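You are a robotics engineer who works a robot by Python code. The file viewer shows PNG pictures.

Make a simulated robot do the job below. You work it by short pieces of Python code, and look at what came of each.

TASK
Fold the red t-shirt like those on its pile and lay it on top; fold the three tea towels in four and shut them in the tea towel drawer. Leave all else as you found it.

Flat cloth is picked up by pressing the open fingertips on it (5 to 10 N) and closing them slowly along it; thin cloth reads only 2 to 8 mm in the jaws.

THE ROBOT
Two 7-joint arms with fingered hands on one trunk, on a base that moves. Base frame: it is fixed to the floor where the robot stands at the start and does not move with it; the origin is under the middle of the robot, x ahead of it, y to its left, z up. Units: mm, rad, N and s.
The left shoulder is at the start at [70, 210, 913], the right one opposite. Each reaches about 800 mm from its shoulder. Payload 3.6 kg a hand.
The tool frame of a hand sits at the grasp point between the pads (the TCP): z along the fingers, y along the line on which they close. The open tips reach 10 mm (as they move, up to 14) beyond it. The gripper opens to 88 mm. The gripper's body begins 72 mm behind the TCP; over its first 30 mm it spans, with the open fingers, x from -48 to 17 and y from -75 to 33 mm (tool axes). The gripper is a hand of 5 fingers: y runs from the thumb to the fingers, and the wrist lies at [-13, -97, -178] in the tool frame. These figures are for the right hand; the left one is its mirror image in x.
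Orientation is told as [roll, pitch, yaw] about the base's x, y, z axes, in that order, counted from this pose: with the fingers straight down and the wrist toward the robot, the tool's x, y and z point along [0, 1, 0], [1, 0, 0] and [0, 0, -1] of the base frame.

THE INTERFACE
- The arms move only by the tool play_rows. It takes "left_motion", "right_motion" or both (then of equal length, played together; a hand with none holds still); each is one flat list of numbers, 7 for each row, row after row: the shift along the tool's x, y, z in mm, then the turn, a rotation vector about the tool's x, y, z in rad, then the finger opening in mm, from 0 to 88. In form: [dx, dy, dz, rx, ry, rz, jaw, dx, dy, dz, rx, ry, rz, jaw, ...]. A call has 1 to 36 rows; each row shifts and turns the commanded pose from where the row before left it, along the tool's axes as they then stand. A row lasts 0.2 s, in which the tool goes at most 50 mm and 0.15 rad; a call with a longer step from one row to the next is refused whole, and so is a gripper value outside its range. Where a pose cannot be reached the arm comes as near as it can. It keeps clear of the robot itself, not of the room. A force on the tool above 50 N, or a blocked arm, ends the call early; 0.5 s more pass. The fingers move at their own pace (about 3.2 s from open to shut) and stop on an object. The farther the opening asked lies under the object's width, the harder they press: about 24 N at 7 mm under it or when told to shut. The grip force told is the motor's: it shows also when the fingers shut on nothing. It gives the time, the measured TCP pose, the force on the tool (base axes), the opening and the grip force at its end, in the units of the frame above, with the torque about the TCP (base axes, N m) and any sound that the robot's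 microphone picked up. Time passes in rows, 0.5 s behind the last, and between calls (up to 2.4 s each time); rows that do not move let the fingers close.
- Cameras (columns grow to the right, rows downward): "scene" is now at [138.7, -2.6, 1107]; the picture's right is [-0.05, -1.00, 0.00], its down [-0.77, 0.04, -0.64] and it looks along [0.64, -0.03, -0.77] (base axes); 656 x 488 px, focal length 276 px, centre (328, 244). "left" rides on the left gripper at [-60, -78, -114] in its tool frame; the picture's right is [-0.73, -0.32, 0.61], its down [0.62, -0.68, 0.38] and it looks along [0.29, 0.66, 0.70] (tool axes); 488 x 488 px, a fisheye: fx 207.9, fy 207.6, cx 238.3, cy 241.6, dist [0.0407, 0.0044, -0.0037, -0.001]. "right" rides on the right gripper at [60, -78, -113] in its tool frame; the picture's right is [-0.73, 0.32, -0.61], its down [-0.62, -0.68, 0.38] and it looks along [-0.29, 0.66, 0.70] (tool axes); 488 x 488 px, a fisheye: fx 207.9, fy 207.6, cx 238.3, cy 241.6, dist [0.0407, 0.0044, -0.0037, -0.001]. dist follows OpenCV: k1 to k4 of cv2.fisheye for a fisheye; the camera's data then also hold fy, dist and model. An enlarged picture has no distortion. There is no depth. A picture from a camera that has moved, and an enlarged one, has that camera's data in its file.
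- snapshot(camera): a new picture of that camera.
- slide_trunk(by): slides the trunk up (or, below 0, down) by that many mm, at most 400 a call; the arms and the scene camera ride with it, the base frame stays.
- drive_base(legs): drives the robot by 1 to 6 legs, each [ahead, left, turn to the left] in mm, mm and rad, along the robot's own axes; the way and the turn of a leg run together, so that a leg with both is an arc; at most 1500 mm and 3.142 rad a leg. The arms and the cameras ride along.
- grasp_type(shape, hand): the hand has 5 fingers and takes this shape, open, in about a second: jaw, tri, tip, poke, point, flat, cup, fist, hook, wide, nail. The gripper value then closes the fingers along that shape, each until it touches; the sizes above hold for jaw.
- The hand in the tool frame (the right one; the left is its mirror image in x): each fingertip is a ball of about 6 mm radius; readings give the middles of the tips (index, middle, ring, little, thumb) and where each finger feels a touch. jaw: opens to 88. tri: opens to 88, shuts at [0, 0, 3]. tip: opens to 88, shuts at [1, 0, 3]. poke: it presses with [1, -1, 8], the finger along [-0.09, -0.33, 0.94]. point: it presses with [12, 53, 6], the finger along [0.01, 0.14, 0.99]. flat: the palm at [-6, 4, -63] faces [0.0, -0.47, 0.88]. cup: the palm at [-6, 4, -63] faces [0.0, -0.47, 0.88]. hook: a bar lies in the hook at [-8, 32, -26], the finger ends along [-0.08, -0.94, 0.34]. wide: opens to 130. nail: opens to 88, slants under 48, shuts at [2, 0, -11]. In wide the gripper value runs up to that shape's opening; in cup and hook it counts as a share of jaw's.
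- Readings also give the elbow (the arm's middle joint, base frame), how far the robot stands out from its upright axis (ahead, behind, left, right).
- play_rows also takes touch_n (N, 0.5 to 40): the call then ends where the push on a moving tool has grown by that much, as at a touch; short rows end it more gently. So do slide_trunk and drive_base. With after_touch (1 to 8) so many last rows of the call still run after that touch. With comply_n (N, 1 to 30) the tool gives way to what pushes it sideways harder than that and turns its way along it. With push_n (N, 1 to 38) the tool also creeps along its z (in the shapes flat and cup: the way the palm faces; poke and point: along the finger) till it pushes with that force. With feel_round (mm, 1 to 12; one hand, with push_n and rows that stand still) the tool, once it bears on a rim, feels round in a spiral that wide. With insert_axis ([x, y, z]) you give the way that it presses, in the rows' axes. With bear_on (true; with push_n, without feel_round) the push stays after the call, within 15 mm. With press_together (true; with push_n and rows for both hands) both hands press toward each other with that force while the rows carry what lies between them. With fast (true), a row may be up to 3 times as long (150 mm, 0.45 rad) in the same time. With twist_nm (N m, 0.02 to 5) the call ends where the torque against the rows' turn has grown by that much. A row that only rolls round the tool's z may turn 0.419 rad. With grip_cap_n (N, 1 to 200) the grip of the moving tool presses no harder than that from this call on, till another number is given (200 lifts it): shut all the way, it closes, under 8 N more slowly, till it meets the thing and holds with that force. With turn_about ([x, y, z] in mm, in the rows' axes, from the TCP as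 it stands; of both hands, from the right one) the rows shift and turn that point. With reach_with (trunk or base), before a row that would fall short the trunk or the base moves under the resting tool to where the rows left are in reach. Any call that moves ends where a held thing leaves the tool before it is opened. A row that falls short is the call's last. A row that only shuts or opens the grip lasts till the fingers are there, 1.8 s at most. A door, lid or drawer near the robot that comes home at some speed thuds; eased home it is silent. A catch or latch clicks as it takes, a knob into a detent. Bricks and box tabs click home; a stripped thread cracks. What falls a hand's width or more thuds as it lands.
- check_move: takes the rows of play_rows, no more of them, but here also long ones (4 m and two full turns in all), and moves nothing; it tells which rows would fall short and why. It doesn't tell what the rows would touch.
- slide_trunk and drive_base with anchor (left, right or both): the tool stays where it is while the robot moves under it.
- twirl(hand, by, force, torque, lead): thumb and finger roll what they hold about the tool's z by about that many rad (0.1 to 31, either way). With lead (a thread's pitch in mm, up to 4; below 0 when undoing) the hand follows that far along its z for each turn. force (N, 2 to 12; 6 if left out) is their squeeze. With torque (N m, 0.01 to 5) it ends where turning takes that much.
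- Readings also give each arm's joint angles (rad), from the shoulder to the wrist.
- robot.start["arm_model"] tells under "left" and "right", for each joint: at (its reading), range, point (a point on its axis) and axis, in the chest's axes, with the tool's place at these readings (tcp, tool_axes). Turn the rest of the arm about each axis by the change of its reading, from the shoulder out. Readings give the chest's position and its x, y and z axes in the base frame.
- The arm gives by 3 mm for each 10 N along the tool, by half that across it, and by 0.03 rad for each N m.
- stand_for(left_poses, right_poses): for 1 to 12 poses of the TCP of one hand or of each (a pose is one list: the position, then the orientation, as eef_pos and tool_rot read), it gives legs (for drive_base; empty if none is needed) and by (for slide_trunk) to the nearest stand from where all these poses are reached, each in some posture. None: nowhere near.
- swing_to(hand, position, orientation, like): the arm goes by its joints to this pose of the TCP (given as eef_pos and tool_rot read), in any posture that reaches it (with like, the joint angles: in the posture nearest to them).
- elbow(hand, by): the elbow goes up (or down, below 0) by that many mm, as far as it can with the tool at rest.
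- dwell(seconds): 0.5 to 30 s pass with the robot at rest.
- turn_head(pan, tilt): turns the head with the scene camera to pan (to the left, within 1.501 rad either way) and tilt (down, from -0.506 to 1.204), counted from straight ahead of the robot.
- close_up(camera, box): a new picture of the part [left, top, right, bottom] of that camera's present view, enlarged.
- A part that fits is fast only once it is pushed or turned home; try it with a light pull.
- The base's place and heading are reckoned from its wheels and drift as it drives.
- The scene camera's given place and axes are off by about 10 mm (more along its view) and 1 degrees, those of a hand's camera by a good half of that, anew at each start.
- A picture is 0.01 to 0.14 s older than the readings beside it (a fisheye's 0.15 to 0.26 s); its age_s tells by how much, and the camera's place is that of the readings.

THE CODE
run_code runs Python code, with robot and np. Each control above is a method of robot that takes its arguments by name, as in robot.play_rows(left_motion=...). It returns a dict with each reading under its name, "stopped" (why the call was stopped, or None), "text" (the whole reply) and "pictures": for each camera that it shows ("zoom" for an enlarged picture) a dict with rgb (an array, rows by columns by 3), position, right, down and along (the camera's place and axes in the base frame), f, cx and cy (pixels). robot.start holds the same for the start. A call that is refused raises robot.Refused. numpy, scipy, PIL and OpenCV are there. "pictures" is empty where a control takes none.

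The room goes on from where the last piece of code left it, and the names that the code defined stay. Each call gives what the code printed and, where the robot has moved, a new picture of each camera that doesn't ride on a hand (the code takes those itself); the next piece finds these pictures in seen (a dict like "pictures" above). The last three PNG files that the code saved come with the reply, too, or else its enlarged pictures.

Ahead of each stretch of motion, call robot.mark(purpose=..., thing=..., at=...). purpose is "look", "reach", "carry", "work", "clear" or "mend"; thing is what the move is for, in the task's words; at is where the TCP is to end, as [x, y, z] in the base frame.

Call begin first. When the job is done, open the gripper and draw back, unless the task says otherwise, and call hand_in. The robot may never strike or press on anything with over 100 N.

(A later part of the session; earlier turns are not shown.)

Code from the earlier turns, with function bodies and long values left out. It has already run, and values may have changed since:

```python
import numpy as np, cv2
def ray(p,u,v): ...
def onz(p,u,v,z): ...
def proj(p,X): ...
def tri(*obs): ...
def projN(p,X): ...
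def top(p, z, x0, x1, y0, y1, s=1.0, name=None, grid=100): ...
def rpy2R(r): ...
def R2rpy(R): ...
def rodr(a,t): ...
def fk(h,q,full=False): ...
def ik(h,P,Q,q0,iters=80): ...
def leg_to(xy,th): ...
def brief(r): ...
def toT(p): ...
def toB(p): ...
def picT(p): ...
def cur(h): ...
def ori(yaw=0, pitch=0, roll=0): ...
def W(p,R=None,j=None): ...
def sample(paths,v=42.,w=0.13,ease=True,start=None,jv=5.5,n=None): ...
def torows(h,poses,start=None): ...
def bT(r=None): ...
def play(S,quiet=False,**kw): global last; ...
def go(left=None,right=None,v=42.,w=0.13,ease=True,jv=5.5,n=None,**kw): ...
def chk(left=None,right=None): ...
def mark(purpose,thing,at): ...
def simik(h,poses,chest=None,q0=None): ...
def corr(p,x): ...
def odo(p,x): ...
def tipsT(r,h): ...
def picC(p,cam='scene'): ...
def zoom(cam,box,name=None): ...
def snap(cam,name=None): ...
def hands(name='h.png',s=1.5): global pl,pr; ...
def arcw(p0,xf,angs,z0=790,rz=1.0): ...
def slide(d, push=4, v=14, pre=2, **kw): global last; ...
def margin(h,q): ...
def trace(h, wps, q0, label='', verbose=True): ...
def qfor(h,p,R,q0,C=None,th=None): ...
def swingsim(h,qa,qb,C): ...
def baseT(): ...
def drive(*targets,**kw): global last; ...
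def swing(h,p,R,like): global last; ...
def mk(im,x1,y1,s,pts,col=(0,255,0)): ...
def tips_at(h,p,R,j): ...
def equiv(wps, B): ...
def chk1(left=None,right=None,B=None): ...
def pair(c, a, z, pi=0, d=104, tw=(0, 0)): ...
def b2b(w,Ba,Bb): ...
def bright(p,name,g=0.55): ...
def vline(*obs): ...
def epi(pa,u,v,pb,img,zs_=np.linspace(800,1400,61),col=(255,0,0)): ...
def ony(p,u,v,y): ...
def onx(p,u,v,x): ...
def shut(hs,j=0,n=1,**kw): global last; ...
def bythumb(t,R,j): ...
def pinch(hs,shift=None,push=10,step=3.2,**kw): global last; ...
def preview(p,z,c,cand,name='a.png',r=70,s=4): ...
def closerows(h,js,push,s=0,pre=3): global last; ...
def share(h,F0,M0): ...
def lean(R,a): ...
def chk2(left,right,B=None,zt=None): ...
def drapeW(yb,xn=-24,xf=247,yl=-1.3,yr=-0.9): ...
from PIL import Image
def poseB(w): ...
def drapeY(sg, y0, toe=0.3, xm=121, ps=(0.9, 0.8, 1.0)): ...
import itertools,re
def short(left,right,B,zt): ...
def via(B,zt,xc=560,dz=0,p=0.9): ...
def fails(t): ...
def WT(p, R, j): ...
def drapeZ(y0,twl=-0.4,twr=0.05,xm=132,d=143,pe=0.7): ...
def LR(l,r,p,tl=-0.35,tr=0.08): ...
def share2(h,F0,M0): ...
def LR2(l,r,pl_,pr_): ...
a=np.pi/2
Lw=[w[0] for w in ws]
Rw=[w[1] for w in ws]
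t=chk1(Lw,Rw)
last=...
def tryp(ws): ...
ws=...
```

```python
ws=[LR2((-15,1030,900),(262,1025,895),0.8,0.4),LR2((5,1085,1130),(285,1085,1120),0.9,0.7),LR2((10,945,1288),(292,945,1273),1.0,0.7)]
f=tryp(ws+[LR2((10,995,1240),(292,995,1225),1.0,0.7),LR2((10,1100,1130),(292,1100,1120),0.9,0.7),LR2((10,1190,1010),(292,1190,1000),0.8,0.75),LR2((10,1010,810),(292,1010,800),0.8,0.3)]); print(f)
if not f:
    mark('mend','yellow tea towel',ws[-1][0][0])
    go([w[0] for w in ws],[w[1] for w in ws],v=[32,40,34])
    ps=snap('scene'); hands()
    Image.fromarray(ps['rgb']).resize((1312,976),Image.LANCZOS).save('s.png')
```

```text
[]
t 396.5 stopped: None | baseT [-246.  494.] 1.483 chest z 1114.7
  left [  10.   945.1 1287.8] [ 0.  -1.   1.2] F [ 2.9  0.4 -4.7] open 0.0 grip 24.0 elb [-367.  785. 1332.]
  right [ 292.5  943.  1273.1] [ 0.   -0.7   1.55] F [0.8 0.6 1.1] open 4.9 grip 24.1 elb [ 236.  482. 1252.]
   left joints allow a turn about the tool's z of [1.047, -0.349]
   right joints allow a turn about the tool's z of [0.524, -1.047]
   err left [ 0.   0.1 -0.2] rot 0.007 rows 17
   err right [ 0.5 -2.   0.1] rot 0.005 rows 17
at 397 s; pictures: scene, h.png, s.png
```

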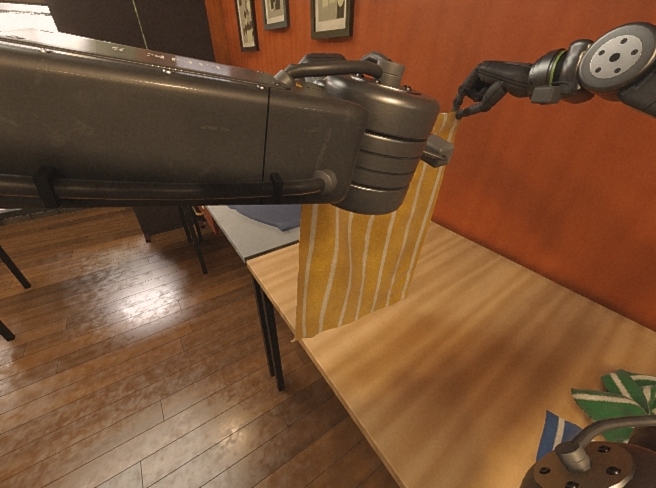

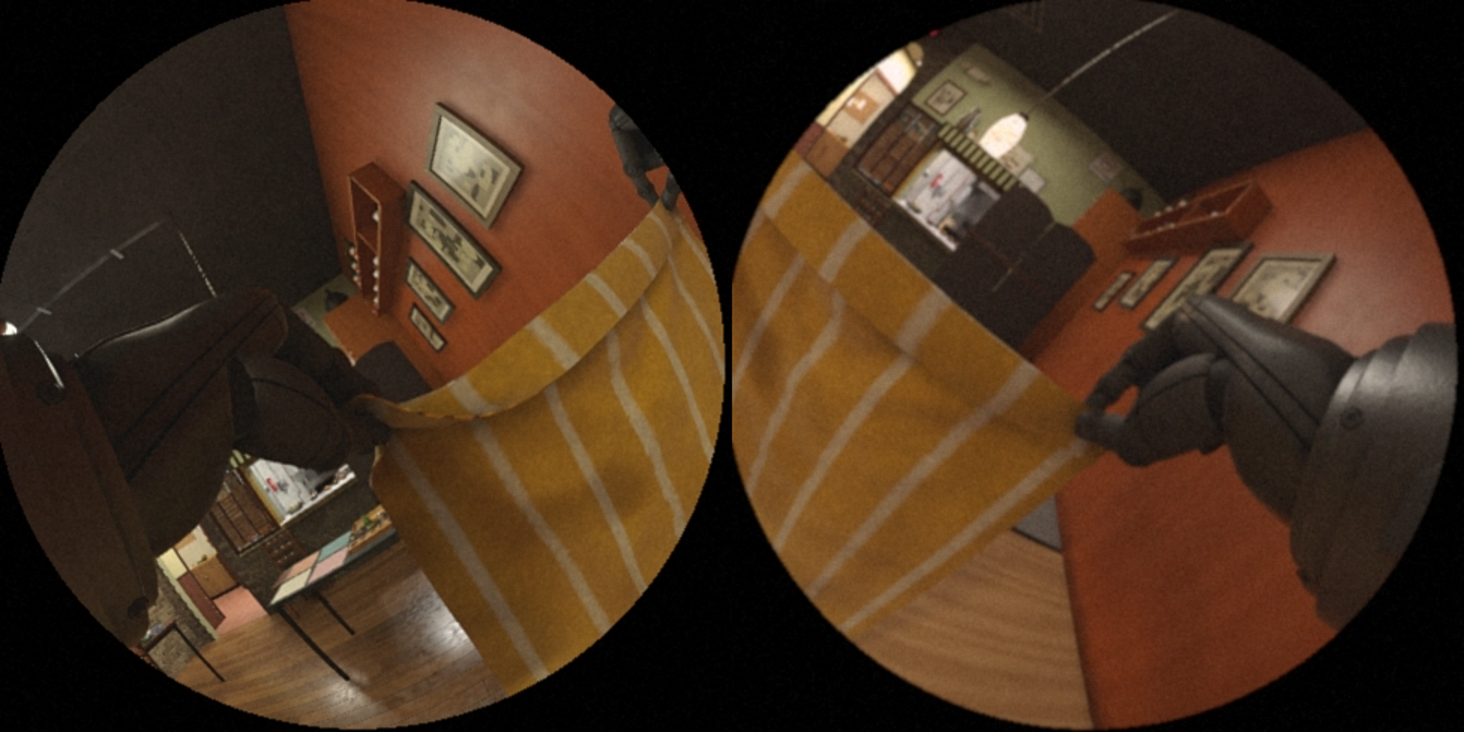

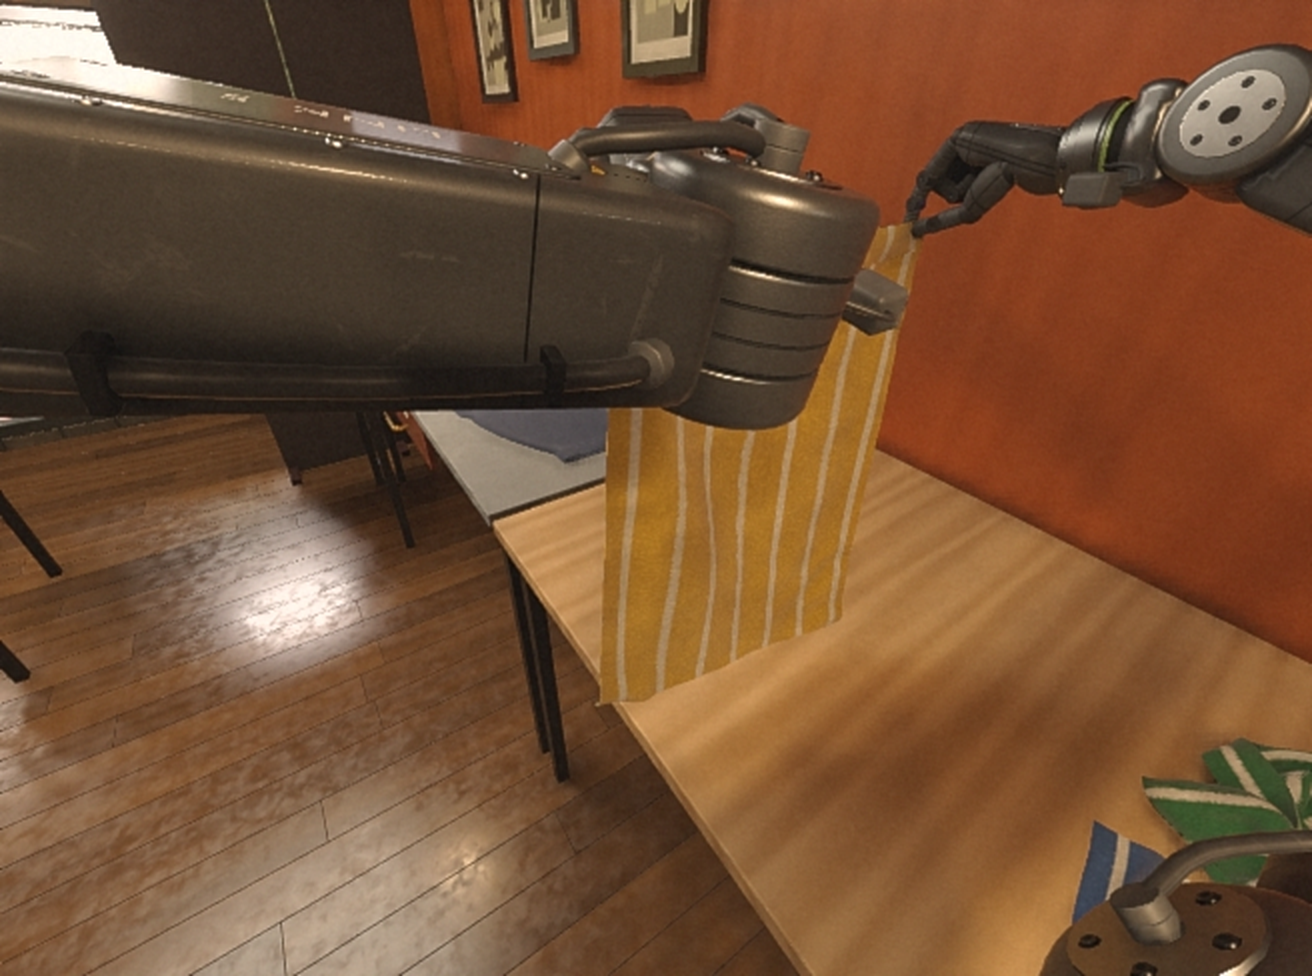

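```python
ps2=snap('scene')
for y in (945,960,975):
    print(y,[ony(ps,u/2,v/2,y).round(0) for u,v in ((598,703),(622,700),(632,420),(733,660),(833,620),(878,350),(841,617))])
pr=snap('right'); pl=snap('left')
zs=zoom('scene',[280,190,450,365],'z1.png')
Image.fromarray(ps2['rgb']).resize((1312,976),Image.LANCZOS).save('s.png')
```

```text
945 [array([-49., 945., 853.]), array([-21., 945., 836.]), array([  -2.,  945., 1161.]), array([136., 945., 795.]), array([326., 945., 754.]), array([ 280.,  945., 1161.]), array([344., 945., 750.])]
960 [array([-42., 960., 829.]), array([-13., 960., 812.]), array([   7.,  960., 1152.]), array([151., 960., 769.]), array([350., 960., 726.]), array([ 302.,  960., 1152.]), array([369., 960., 722.])]
975 [array([-35., 975., 806.]), array([ -5., 975., 788.]), array([  15.,  975., 1143.]), array([167., 975., 743.]), array([375., 975., 698.]), array([ 325.,  975., 1143.]), array([394., 975., 694.])]
at 399 s; pictures: z1.png, s.png
```

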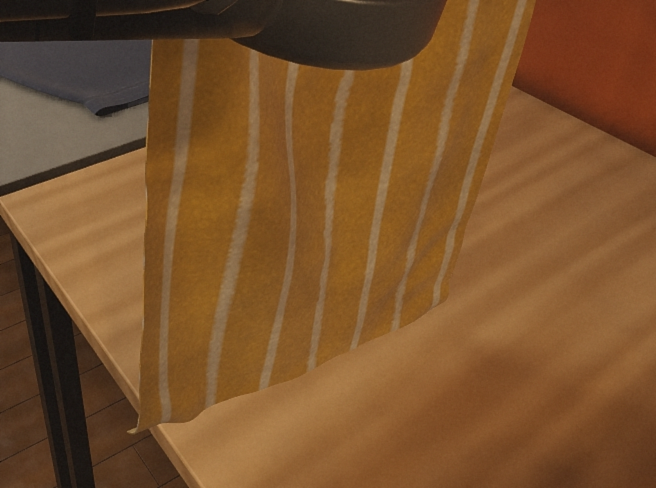

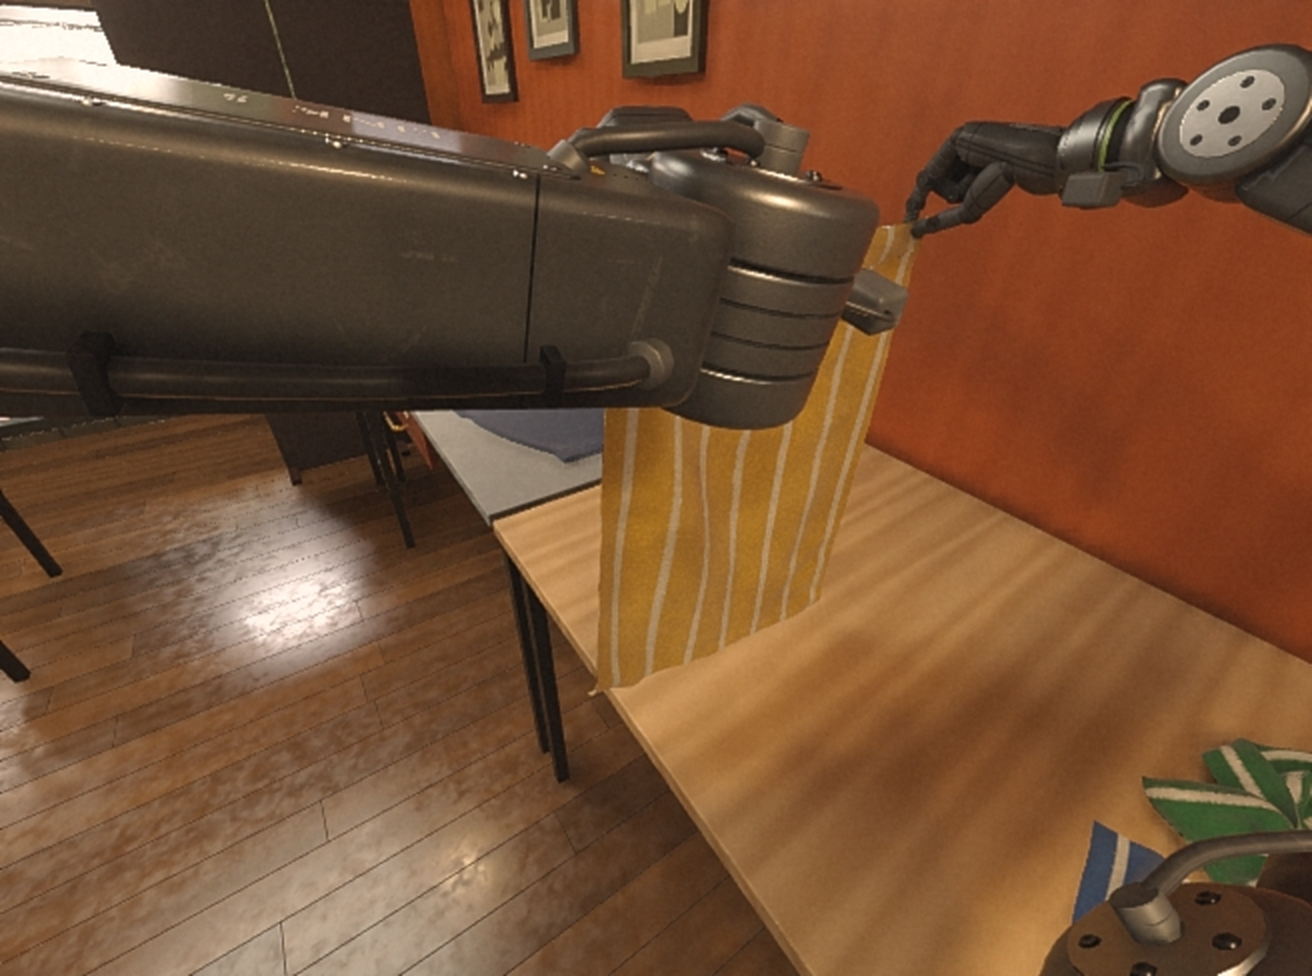

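```python
ws=[LR2((-4,955,1270),(278,955,1272),1.0,0.7),LR2((-5,995,1236),(277,995,1238),1.0,0.7),LR2((-5,1105,1126),(277,1105,1128),0.9,0.7),LR2((-5,1192,1003),(277,1192,1003),0.8,0.75)]
f=tryp(ws+[LR2((-5,1110,940),(277,1110,940),0.8,0.5),LR2((-5,1020,810),(277,1020,800),0.8,0.3)]); print(f)
if not f:
    mark('mend','yellow tea towel',ws[-1][0][0])
    go([w[0] for w in ws],[w[1] for w in ws],v=[10,26,32,30])
    ps=snap('scene')
    u,v=proj(ps,np.array([130,1090,800.]))[:2]
    zs=zoom('scene',[u-105,v-85,u+105,v+72],'z1.png')
    top(zs,782,-100,400,850,1350,1.6,'t.png',50);
```

```text
['r:4, 5 row 4: joint 1, 5 at its end (1 is at the sho']
at 401 s; pictures: scene
```

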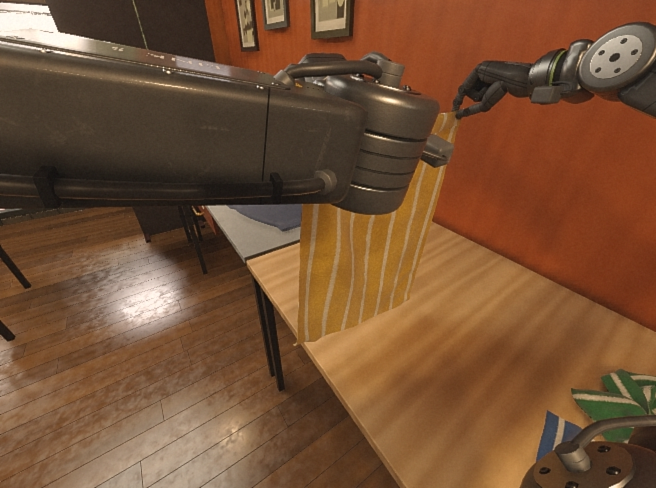

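```python
print(last['right_joint angles'])
def LR3(l,r,pl_,pr_,yr): return W(l,ori(a-0.36,pl_)),W(r,ori(a+yr,pr_))
for prs,yr,yf in itertools.product(((0.7,0.7,0.6,0.6,0.4),(0.8,0.9,0.9,0.9,0.7),(0.8,1.0,1.0,1.0,0.8),(0.7,0.6,0.5,0.5,0.4)),(-0.15,0,0.15),(1192,)):
    ws=[LR3((-4,955,1270),(278,955,1272),1.0,prs[0],yr),LR3((-5,995,1236),(277,995,1238),1.0,prs[1],yr),LR3((-5,1105,1126),(277,1105,1128),0.9,prs[2],yr),LR3((-5,yf,1003),(277,yf,1003),0.8,prs[3],yr)]
    print(prs,yr,tryp(ws+[LR3((-5,1110,940),(277,1110,940),0.8,prs[4],yr),LR3((-5,1020,810),(277,1020,800),0.8,0.3,yr)]))
```

```text
[0.496, 2.063, -0.201, 1.63, 2.258, -0.52, -0.216]
(0.7, 0.7, 0.6, 0.6, 0.4) -0.15 []
(0.7, 0.7, 0.6, 0.6, 0.4) 0 ['r:4, 5, 6 row 4: joint 1, 5 at its end (1 is at the sho']
(0.7, 0.7, 0.6, 0.6, 0.4) 0.15 ['r:4, 5, 6 row 4: joint 1, 5 at its end (1 is at the sho']
(0.8, 0.9, 0.9, 0.9, 0.7) -0.15 []
(0.8, 0.9, 0.9, 0.9, 0.7) 0 []
(0.8, 0.9, 0.9, 0.9, 0.7) 0.15 []
(0.8, 1.0, 1.0, 1.0, 0.8) -0.15 []
(0.8, 1.0, 1.0, 1.0, 0.8) 0 []
(0.8, 1.0, 1.0, 1.0, 0.8) 0.15 []
(0.7, 0.6, 0.5, 0.5, 0.4) -0.15 []
(0.7, 0.6, 0.5, 0.5, 0.4) 0 ['r:4, 6 row 4: joint 1, 5 at its end (1 is at the sho']
(0.7, 0.6, 0.5, 0.5, 0.4) 0.15 ['r:4, 5, 6 row 4: joint 1, 5 at its end (1 is at the sho']
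at 401 s; pictures: scene
```

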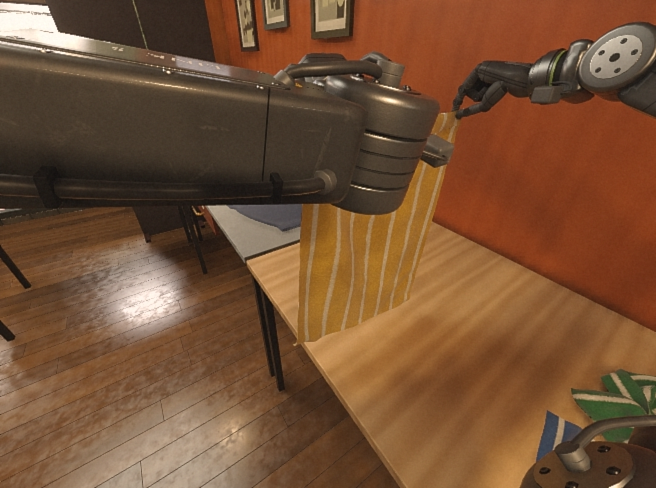

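```python
prs=(0.8,0.9,0.9,0.9,0.7);yr=-0.05
ws=[LR3((-4,955,1270),(278,955,1272),1.0,prs[0],yr),LR3((-5,995,1236),(277,995,1238),1.0,prs[1],yr),LR3((-5,1105,1126),(277,1105,1128),0.9,prs[2],yr),LR3((-5,1192,1003),(277,1192,1003),0.8,prs[3],yr)]
mark('mend','yellow tea towel',ws[-1][0][0])
go([w[0] for w in ws],[w[1] for w in ws],v=[10,26,32,30])
ps=snap('scene')
u,v=proj(ps,np.array([130,1090,800.]))[:2]
zs=zoom('scene',[u-105,v-85,u+105,v+72],'z1.png')
top(zs,782,-100,400,850,1350,1.6,'t.png',50);
```

```text
t 404.6 stopped: None | baseT [-246.  494.] 1.483 chest z 1114.2
  left [  -6.  1192.8 1003.1] [ 0.   -0.8   1.21] F [ 2.   0.6 -2.6] open 0.0 grip 23.6 elb [-343.  870. 1083.]
  right [ 276.5 1191.9 1002.8] [ 0.   -0.9   1.52] F [0.9 0.5 0.9] open 4.5 grip 24.0 elb [ 190.  748. 1184.]
   left joints allow a turn about the tool's z of [1.222, -0.524]
   right joints allow a turn about the tool's z of [0.524, 0.0]
   err left [-1.   0.8  0.1] rot 0.006 rows 16
   err right [-0.5 -0.1 -0.2] rot 0.002 rows 16
at 405 s; pictures: scene, z1.png, t.png
```

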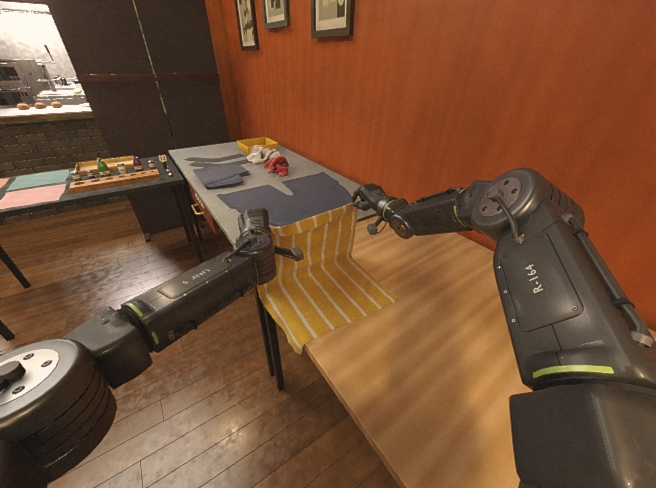

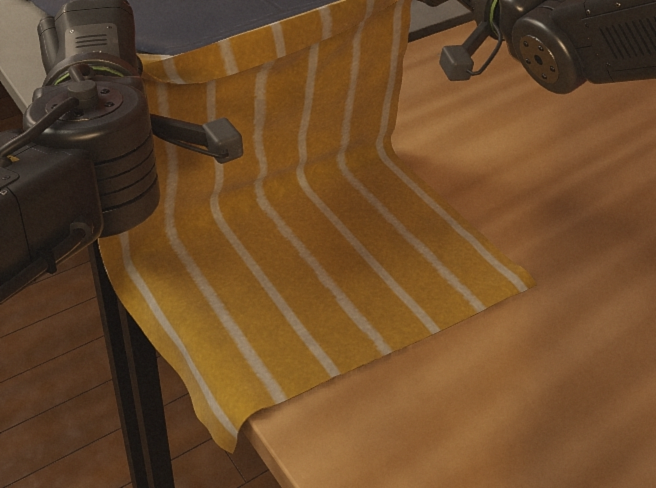

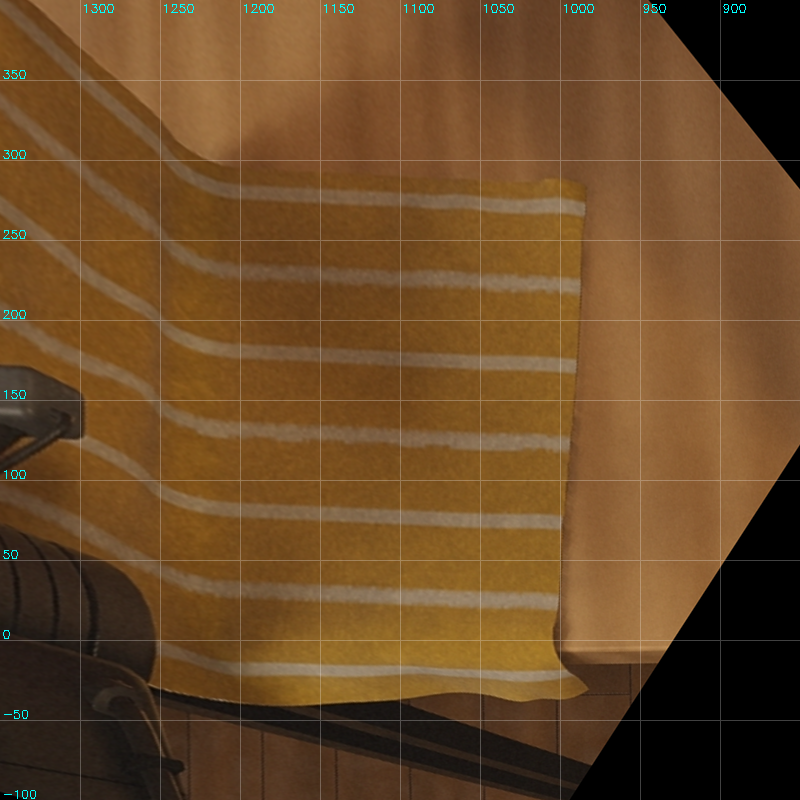

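```python
a=np.pi/2-0.05
ws=[LR3((-3,1213,988),(277,1194,990),0.8,0.9,-0.03),LR3((-8,1135,935),(272,1118,932),0.8,0.7,-0.03),LR3((-13,1058,845),(267,1043,838),0.8,0.45,-0.03),LR3((-15,1037,808),(265,1019,800),0.8,0.25,-0.03)]
f=tryp(ws); print(f)
if not f:
    mark('work','yellow tea towel',ws[-1][0][0])
    go([w[0] for w in ws],[w[1] for w in ws],v=[14,28,28,15])
    ps=snap('scene'); hands()
    u,v=proj(ps,np.array([130,1100,800.]))[:2]
    zs=zoom('scene',[u-105,v-75,u+105,v+82],'z1.png')
    top(zs,783,-100,400,850,1350,1.6,'t.png',50);
```

```text
[]
t 408.7 stopped: None | baseT [-246.  494.] 1.483 chest z 1115.4
  left [ -14.1 1037.2  808.7] [-0.01 -0.8   1.17] F [ 1.7  0.3 -2.6] open 0.0 grip 23.8 elb [-388.  821.  930.]
  right [ 265.8 1019.   799.3] [-0.   -0.25  1.49] F [0.5 0.7 1. ] open 4.5 grip 24.1 elb [ 213.  718. 1190.]
   left joints allow a turn about the tool's z of [2.967, -0.698]
   right joints allow a turn about the tool's z of [0.349, 0.0]
   err left [0.9 0.2 0.7] rot 0.007 rows 14
   err right [ 0.8 -0.  -0.7] rot 0.005 rows 14
at 409 s; pictures: scene, h.png, z1.png, t.png
```

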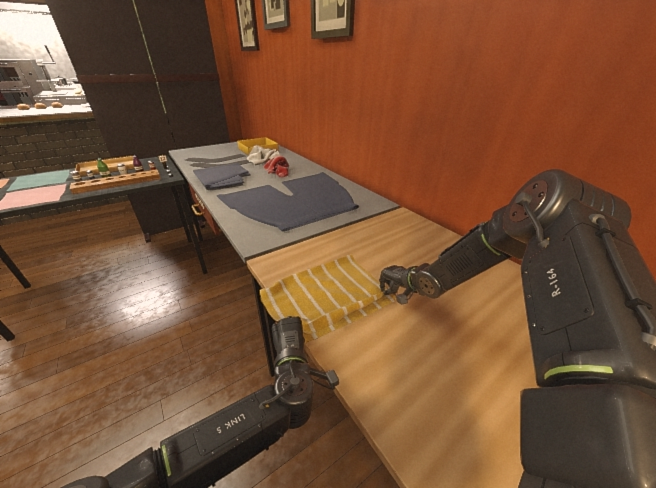

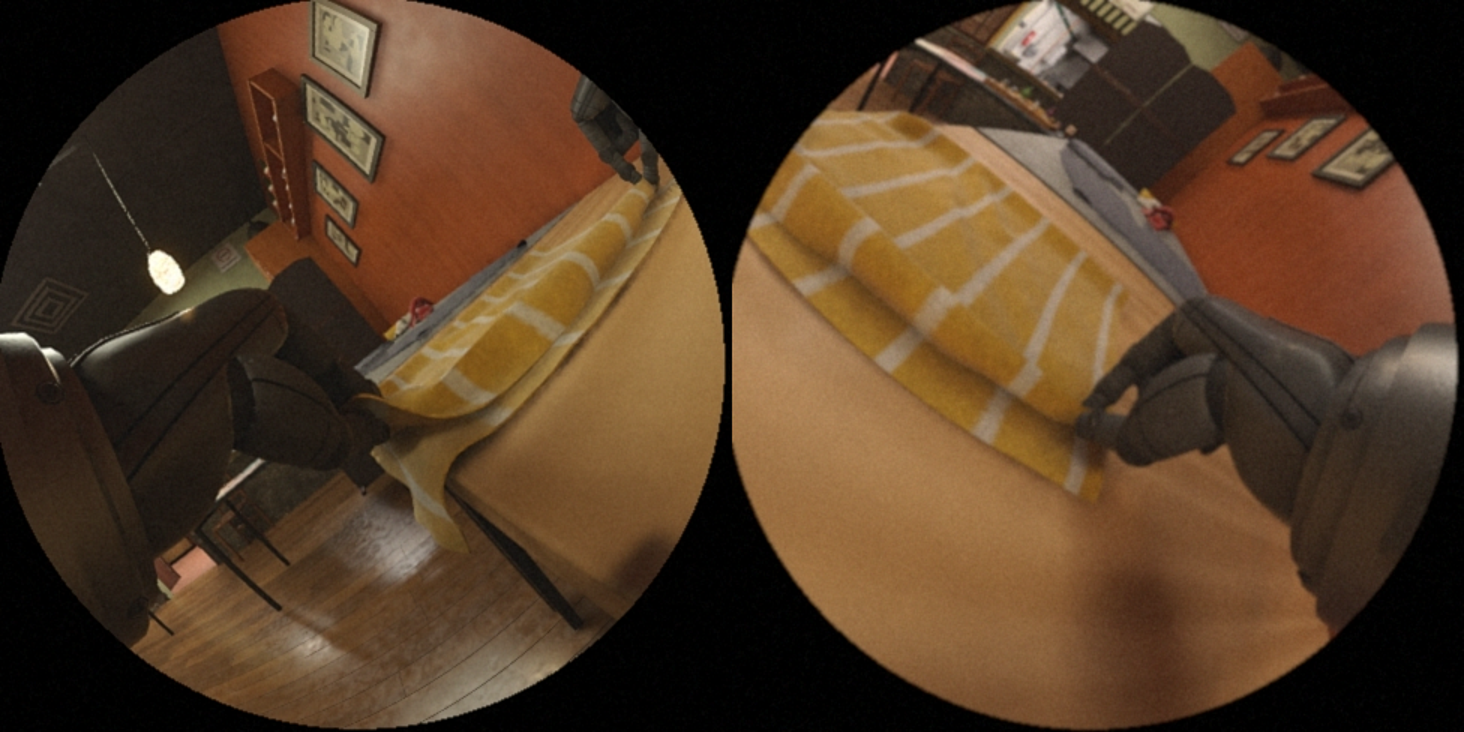

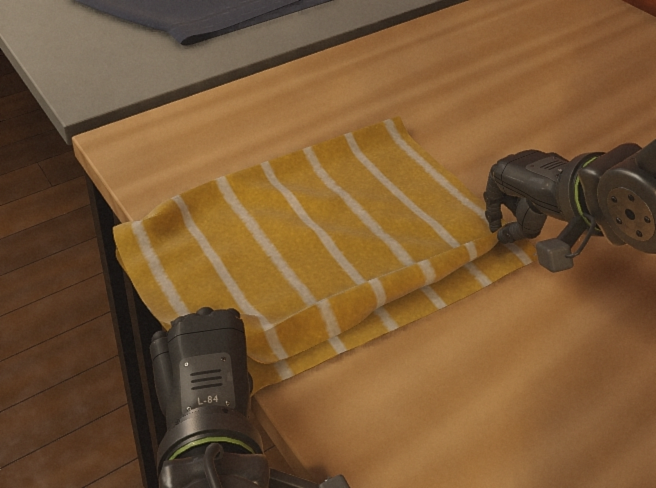

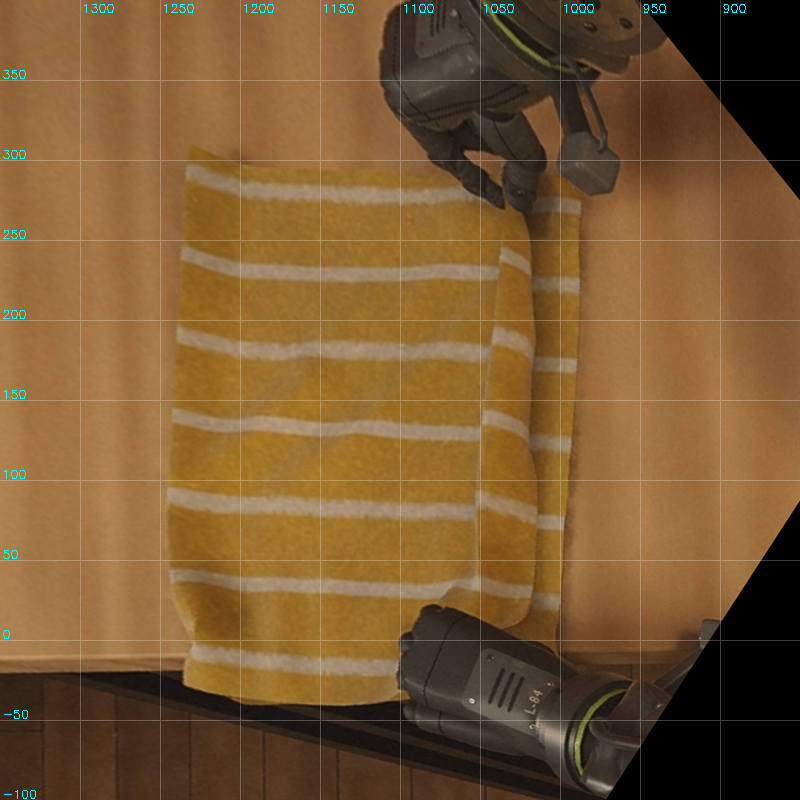

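```python
mark('work','yellow tea towel',np.array([278,1024,790.]))
go(None,[W((265,1017,786),ori(a-0.03,0.15))],v=4,ease=False,touch_n=3,quiet=True)
p,Rr=cur('right'); print(p,last['right_ft_force'],last['stopped'])
Rl=cur('left')[1]
go([W((-2,1028,808),Rl)],[W(p+[13,6,-0.4],Rr)],v=6,quiet=True)
mark('clear','yellow tea towel',np.array([-55,1022,812.]))
shut(['left'],30)
go([W((-55,1022,812),Rl,30)],None,v=14)
ps=snap('scene'); hands()
u,v=proj(ps,np.array([130,1100,800.]))[:2]
zs=zoom('scene',[u-105,v-75,u+105,v+82],'z1.png')
```

```text
[ 264.68127959 1017.35594569  791.9       ] [0.2, 0.2, 2.1] stopped in row 4 (right hand): the force on the tool changed by as much as was asked; the commanded pose now lies on the row's line, as far along as the tool got
t 413.2 stopped: None | baseT [-246.  494.] 1.483 chest z 1115.4
  left [  -2.2 1028.2  808.4] [-0.01 -0.8   1.17] F [ 1.5  0.5 -3.3] open 29.4 grip 0.1 elb [-376.  816.  928.]
  right [ 278.3 1023.7  792.2] [ 0.   -0.18  1.49] F [-0.5 -0.1  1.6] open 4.5 grip 23.3 elb [ 227.  706. 1170.]
   left_mean force [1.75, 0.35, -3.4]
   right_mean force [-0.73, 0.02, 1.37]
   left joints allow a turn about the tool's z of [2.793, -0.524]
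t 414.9 stopped: None | baseT [-246.  494.] 1.483 chest z 1115.9
  left [ -55.1 1021.6  811.4] [-0.01 -0.8   1.17] F [ 2.1  0.3 -2.6] open 30.4 grip 0.0 elb [-432.  823.  925.]
  right [ 277.9 1023.5  791.8] [-0.   -0.17  1.49] F [-0.8  0.8  2.6] open 4.5 grip 24.0 elb [ 226.  707. 1171.]
   left joints allow a turn about the tool's z of [2.793, -0.698]
   err left [-0.1 -0.4 -0.6] rot 0.0 rows 5
at 415 s; pictures: scene, h.png, z1.png
```

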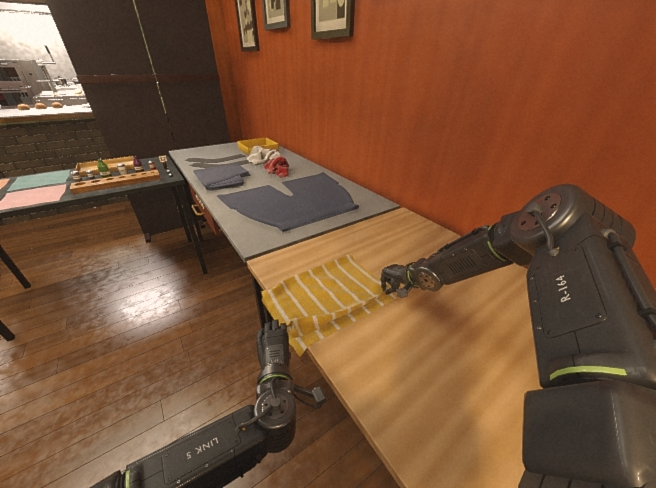

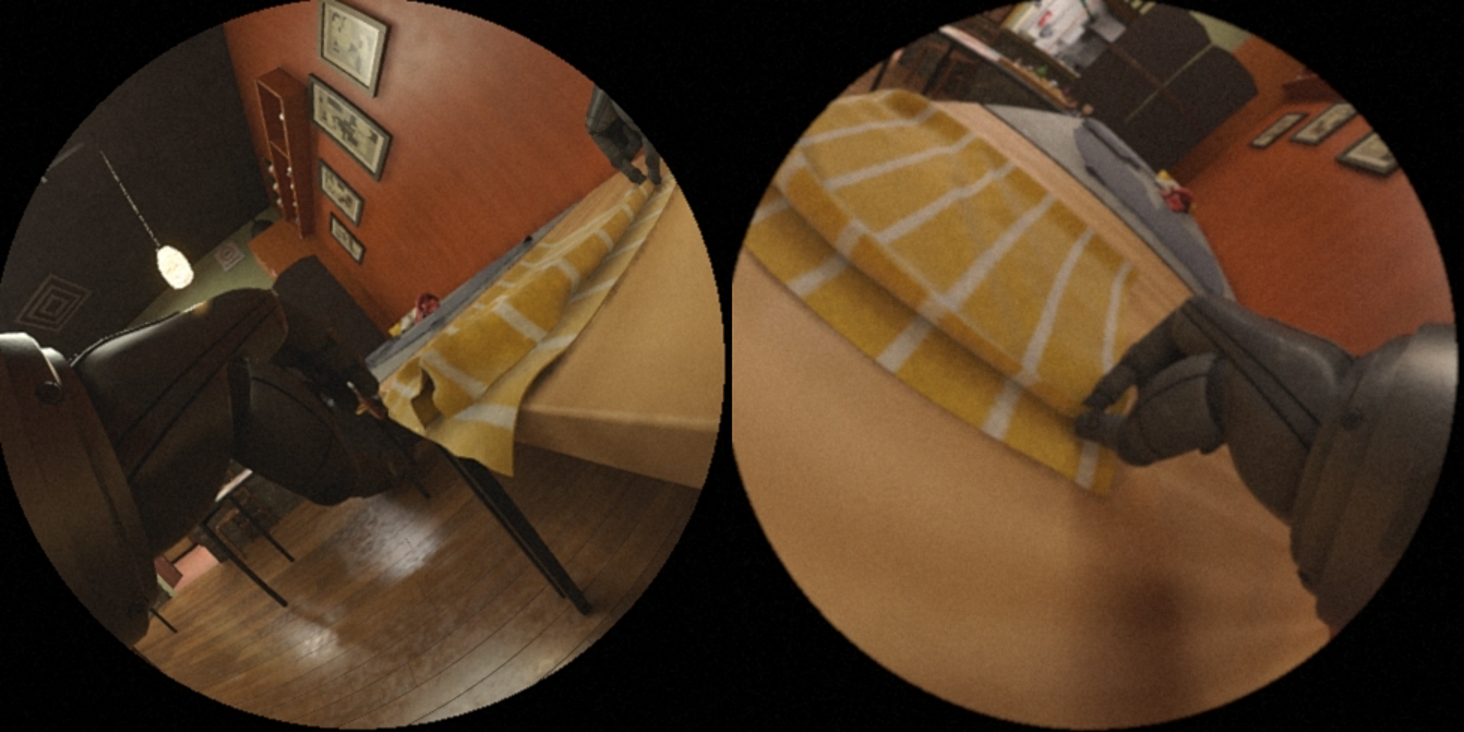

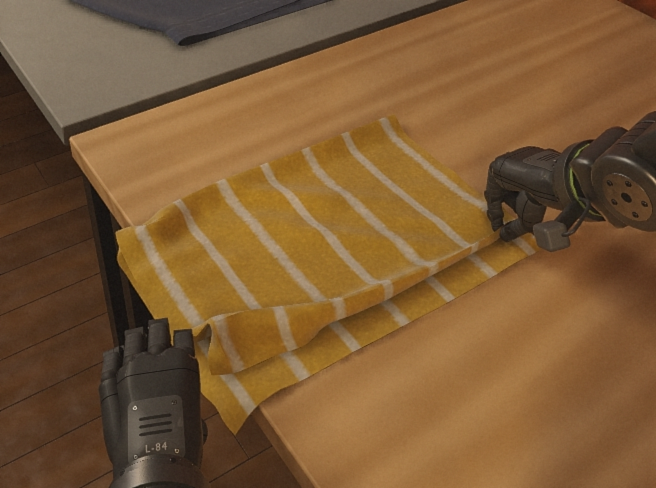

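```python
p,Rr=cur('right')
Rw=[W(p+[0,0,12],ori(a,0.05)),W(p+[0,2,30],ori(a,-0.3))]
print(chk1(None,Rw))
mark('clear','yellow tea towel',Rw[-1][0])
go(None,Rw,v=10,w=0.1)
pr=snap('right'); Image.fromarray(pr['rgb']).resize((732,732),Image.BICUBIC).save('z3.png')
ps=snap('scene')
u,v=proj(ps,np.array([130,1100,800.]))[:2]
zs=zoom('scene',[u-105,v-75,u+105,v+82],'z1.png')
```

```text
every row is in reach
t 416.8 stopped: None | baseT [-246.  494.] 1.483 chest z 1115.8
  left [ -54.6 1022.   811.8] [-0.01 -0.8   1.17] F [ 1.4 -0.2 -2.8] open 30.4 grip 0.0 elb [-432.  823.  925.]
  right [ 277.7 1025.2  821.9] [0.   0.28 1.52] F [-0.5 -0.5 -0.3] open 4.2 grip 23.7 elb [ 173.  765. 1189.]
   right joints allow a turn about the tool's z of [0.175, 0.0]
   err right [-0.2 -0.3  0.1] rot 0.022 rows 6
at 417 s; pictures: scene, z3.png, z1.png
```

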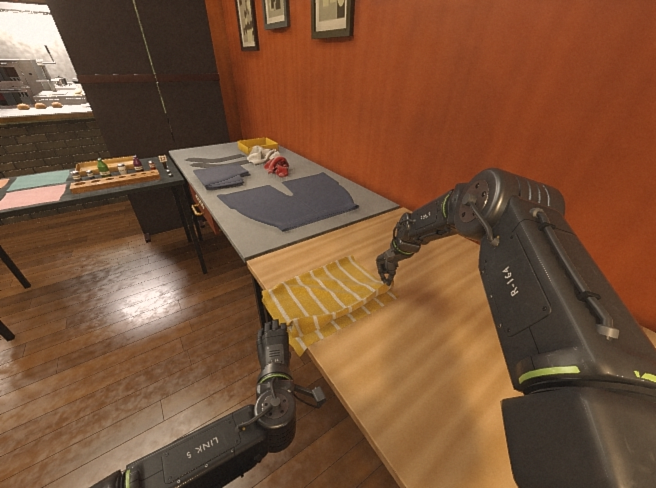

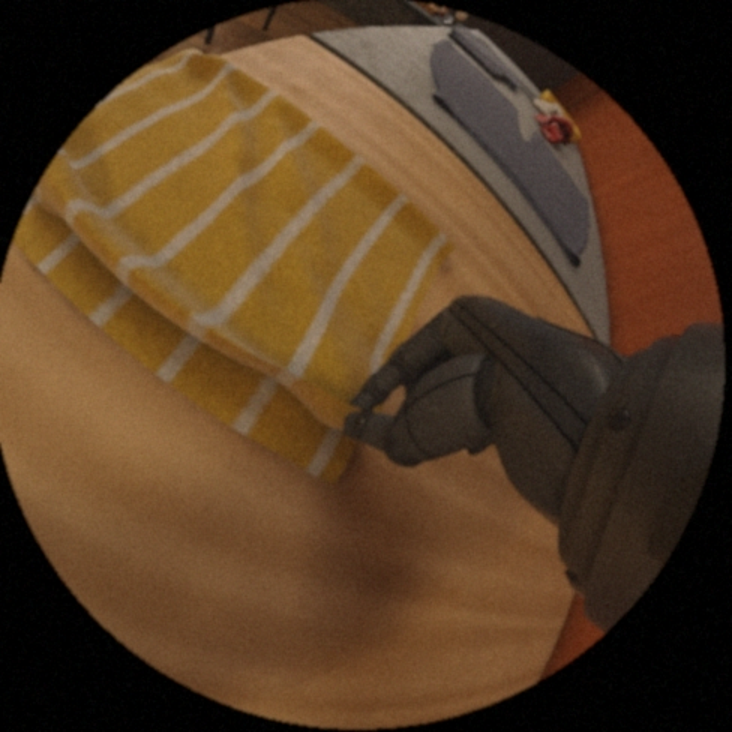

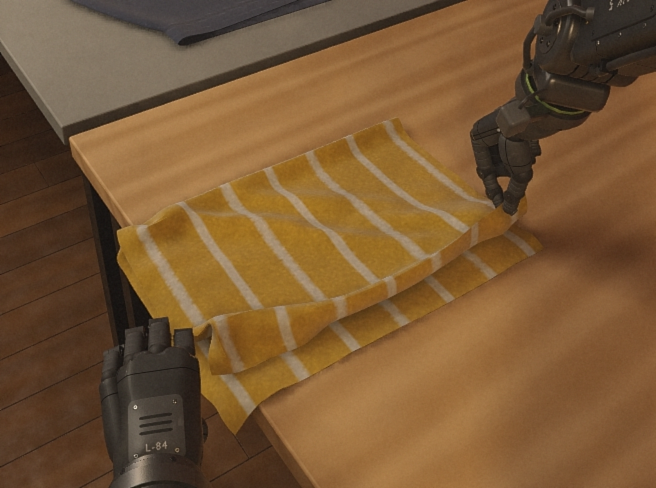

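```python
shut(['right'],44)
p,Rr=cur('right')
go(None,[W(p+[5,-15,45],ori(a,0.1),44)],v=20,quiet=True)
pr=snap('right'); pl=snap('left'); hands()
ps=snap('scene')
u,v=proj(ps,np.array([130,1100,800.]))[:2]
zs=zoom('scene',[u-105,v-75,u+105,v+82],'z1.png')
top(zs,785,-100,400,850,1350,1.6,'t.png',50);
```

```text
t 417.9 stopped: None | baseT [-246.  494.] 1.483 chest z 1115.8
  left [ -54.5 1022.   811.7] [-0.01 -0.8   1.17] F [ 1.5 -0.4 -2.7] open 30.4 grip 0.0 elb [-432.  823.  925.]
  right [ 278.  1024.5  821.6] [0.   0.28 1.52] F [-0.2 -0.6 -0.4] open 44.1 grip 0.1 elb [ 174.  764. 1189.]
   left_mean force [1.34, -0.6, -2.81]
   right_mean force [-0.47, -0.47, -0.35]
   right joints allow a turn about the tool's z of [0.175, 0.0]
at 419 s; pictures: scene, h.png, z1.png, t.png
```

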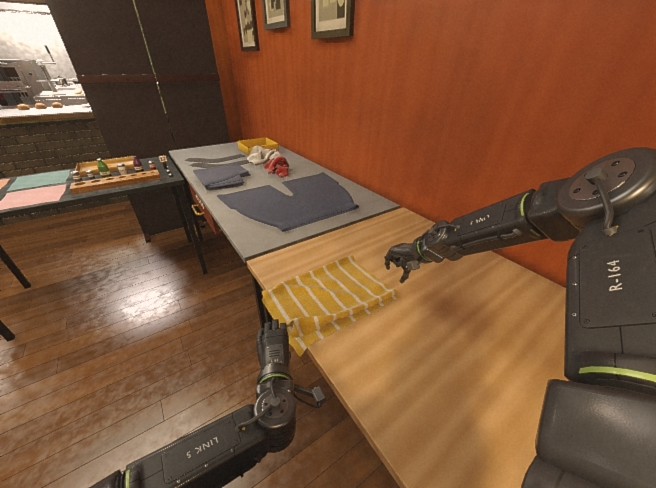

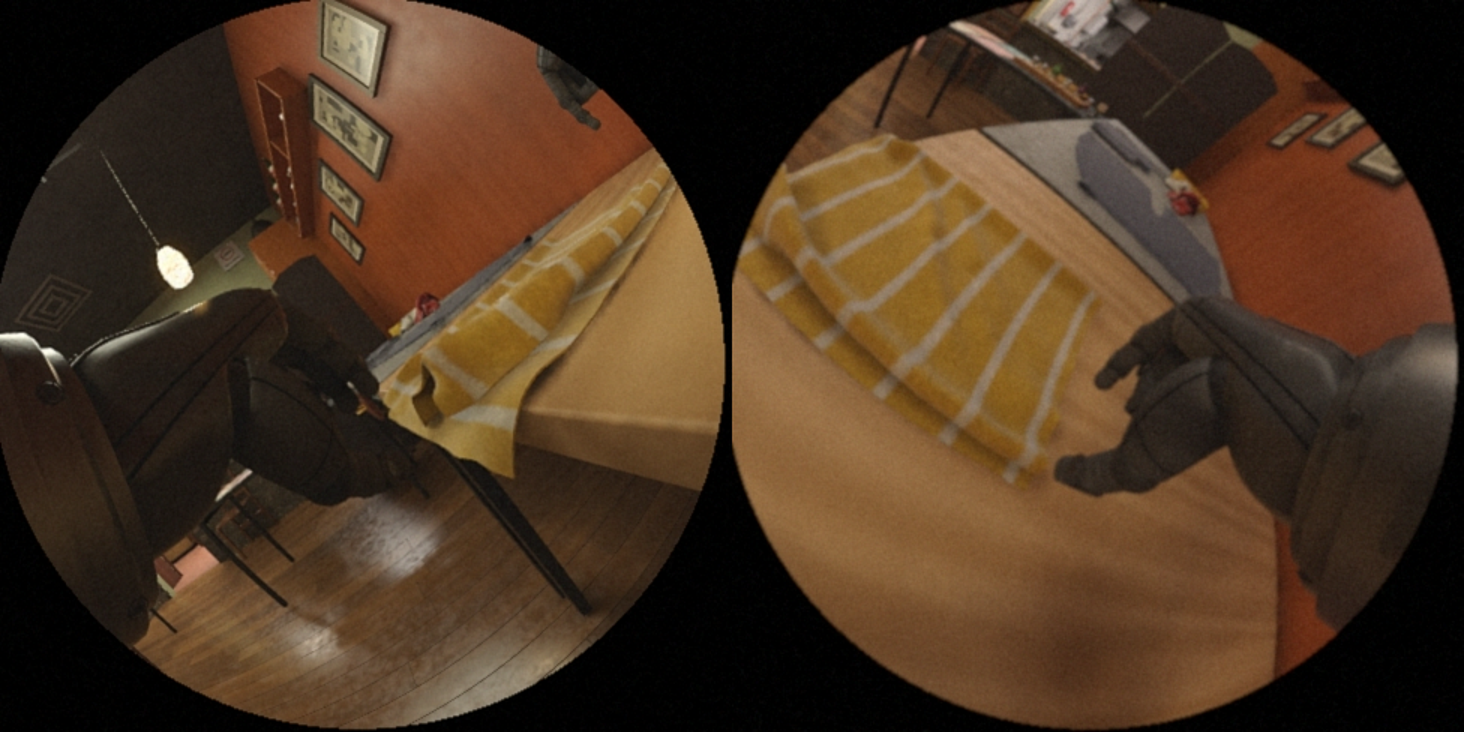

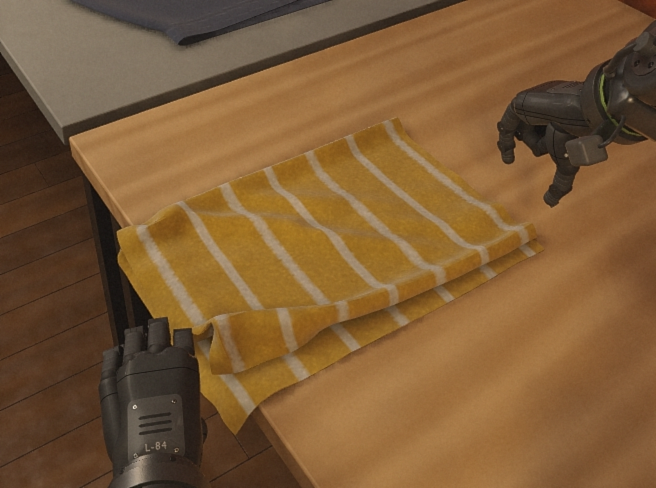

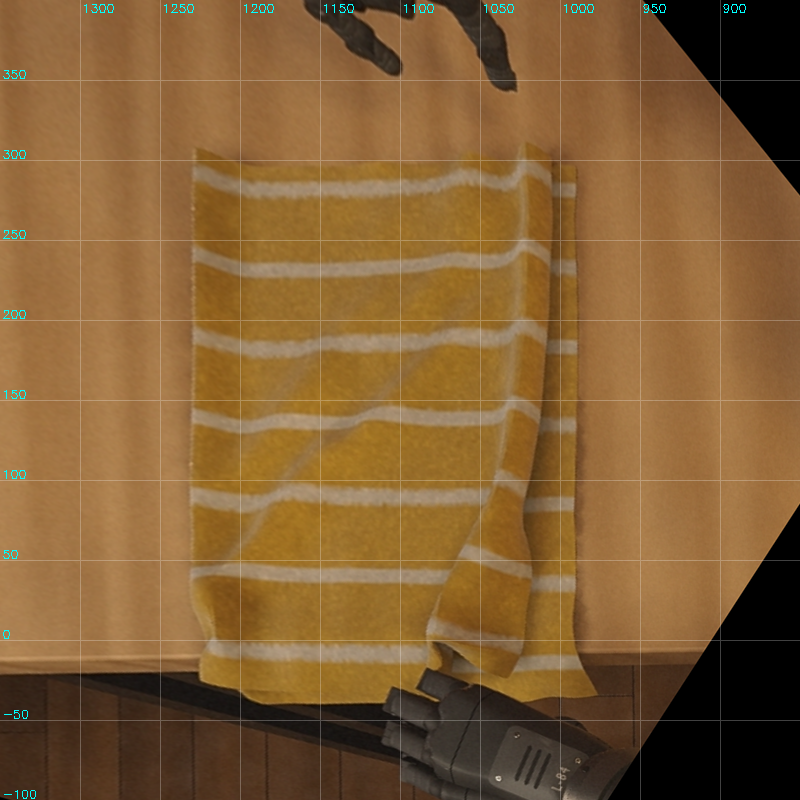

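```python
def chestpose(f,l,z,yaw,p,B=None,j=None):
    B=baseT() if B is None else B; c,s=np.cos(B[2]),np.sin(B[2])
    return W((B[0]+c*f-s*l,B[1]+s*f+c*l,z),ori(B[2]+yaw,p),j)
wl=chestpose(400,100,865,-0.15,1.2); wr=chestpose(400,-100,865,0.15,1.2)
print(wl[0],wr[0],last['left_joint angles'],last['right_joint angles'])
print(chk1([wl],[wr]))
mid=W((100,990,900),ori(1.6,0.7))
print(chk1(None,[mid,wr]))
res=simik('right',sample({'right':[mid,wr]})['right'],None) 
print(res[-1])
```

```text
[-310.89245123  900.84138645  865.        ] [-111.66277572  883.30467077  865.        ] [0.908, 0.099, -1.627, 1.522, -0.583, -1.152, 1.672] [-0.792, 2.192, 0.005, 1.506, -0.159, 0.096, 2.32]
right hand would fall short: row 1 (row 1: joint 1, 6 at its end (1 is at the shoulder); short by 160.0 mm and 0.419 rad; the last pose is in reach with the trunk moved by 100.0 mm; with reach_with the robot looks for a place from
right hand would fall short: row 2 (row 2: joint 1, 6 at its end (1 is at the shoulder); short by 162.0 mm and 0.332 rad; the last pose is in reach with the trunk moved by 100.0 mm; with reach_with the robot looks for a place from
(array([-1.12192   ,  2.34227837,  0.18506719,  2.48327   , -0.93026933, -1.38372   ,  2.4046657 ]), np.float64(117.21541982146582))
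at 419 s; pictures: scene
```

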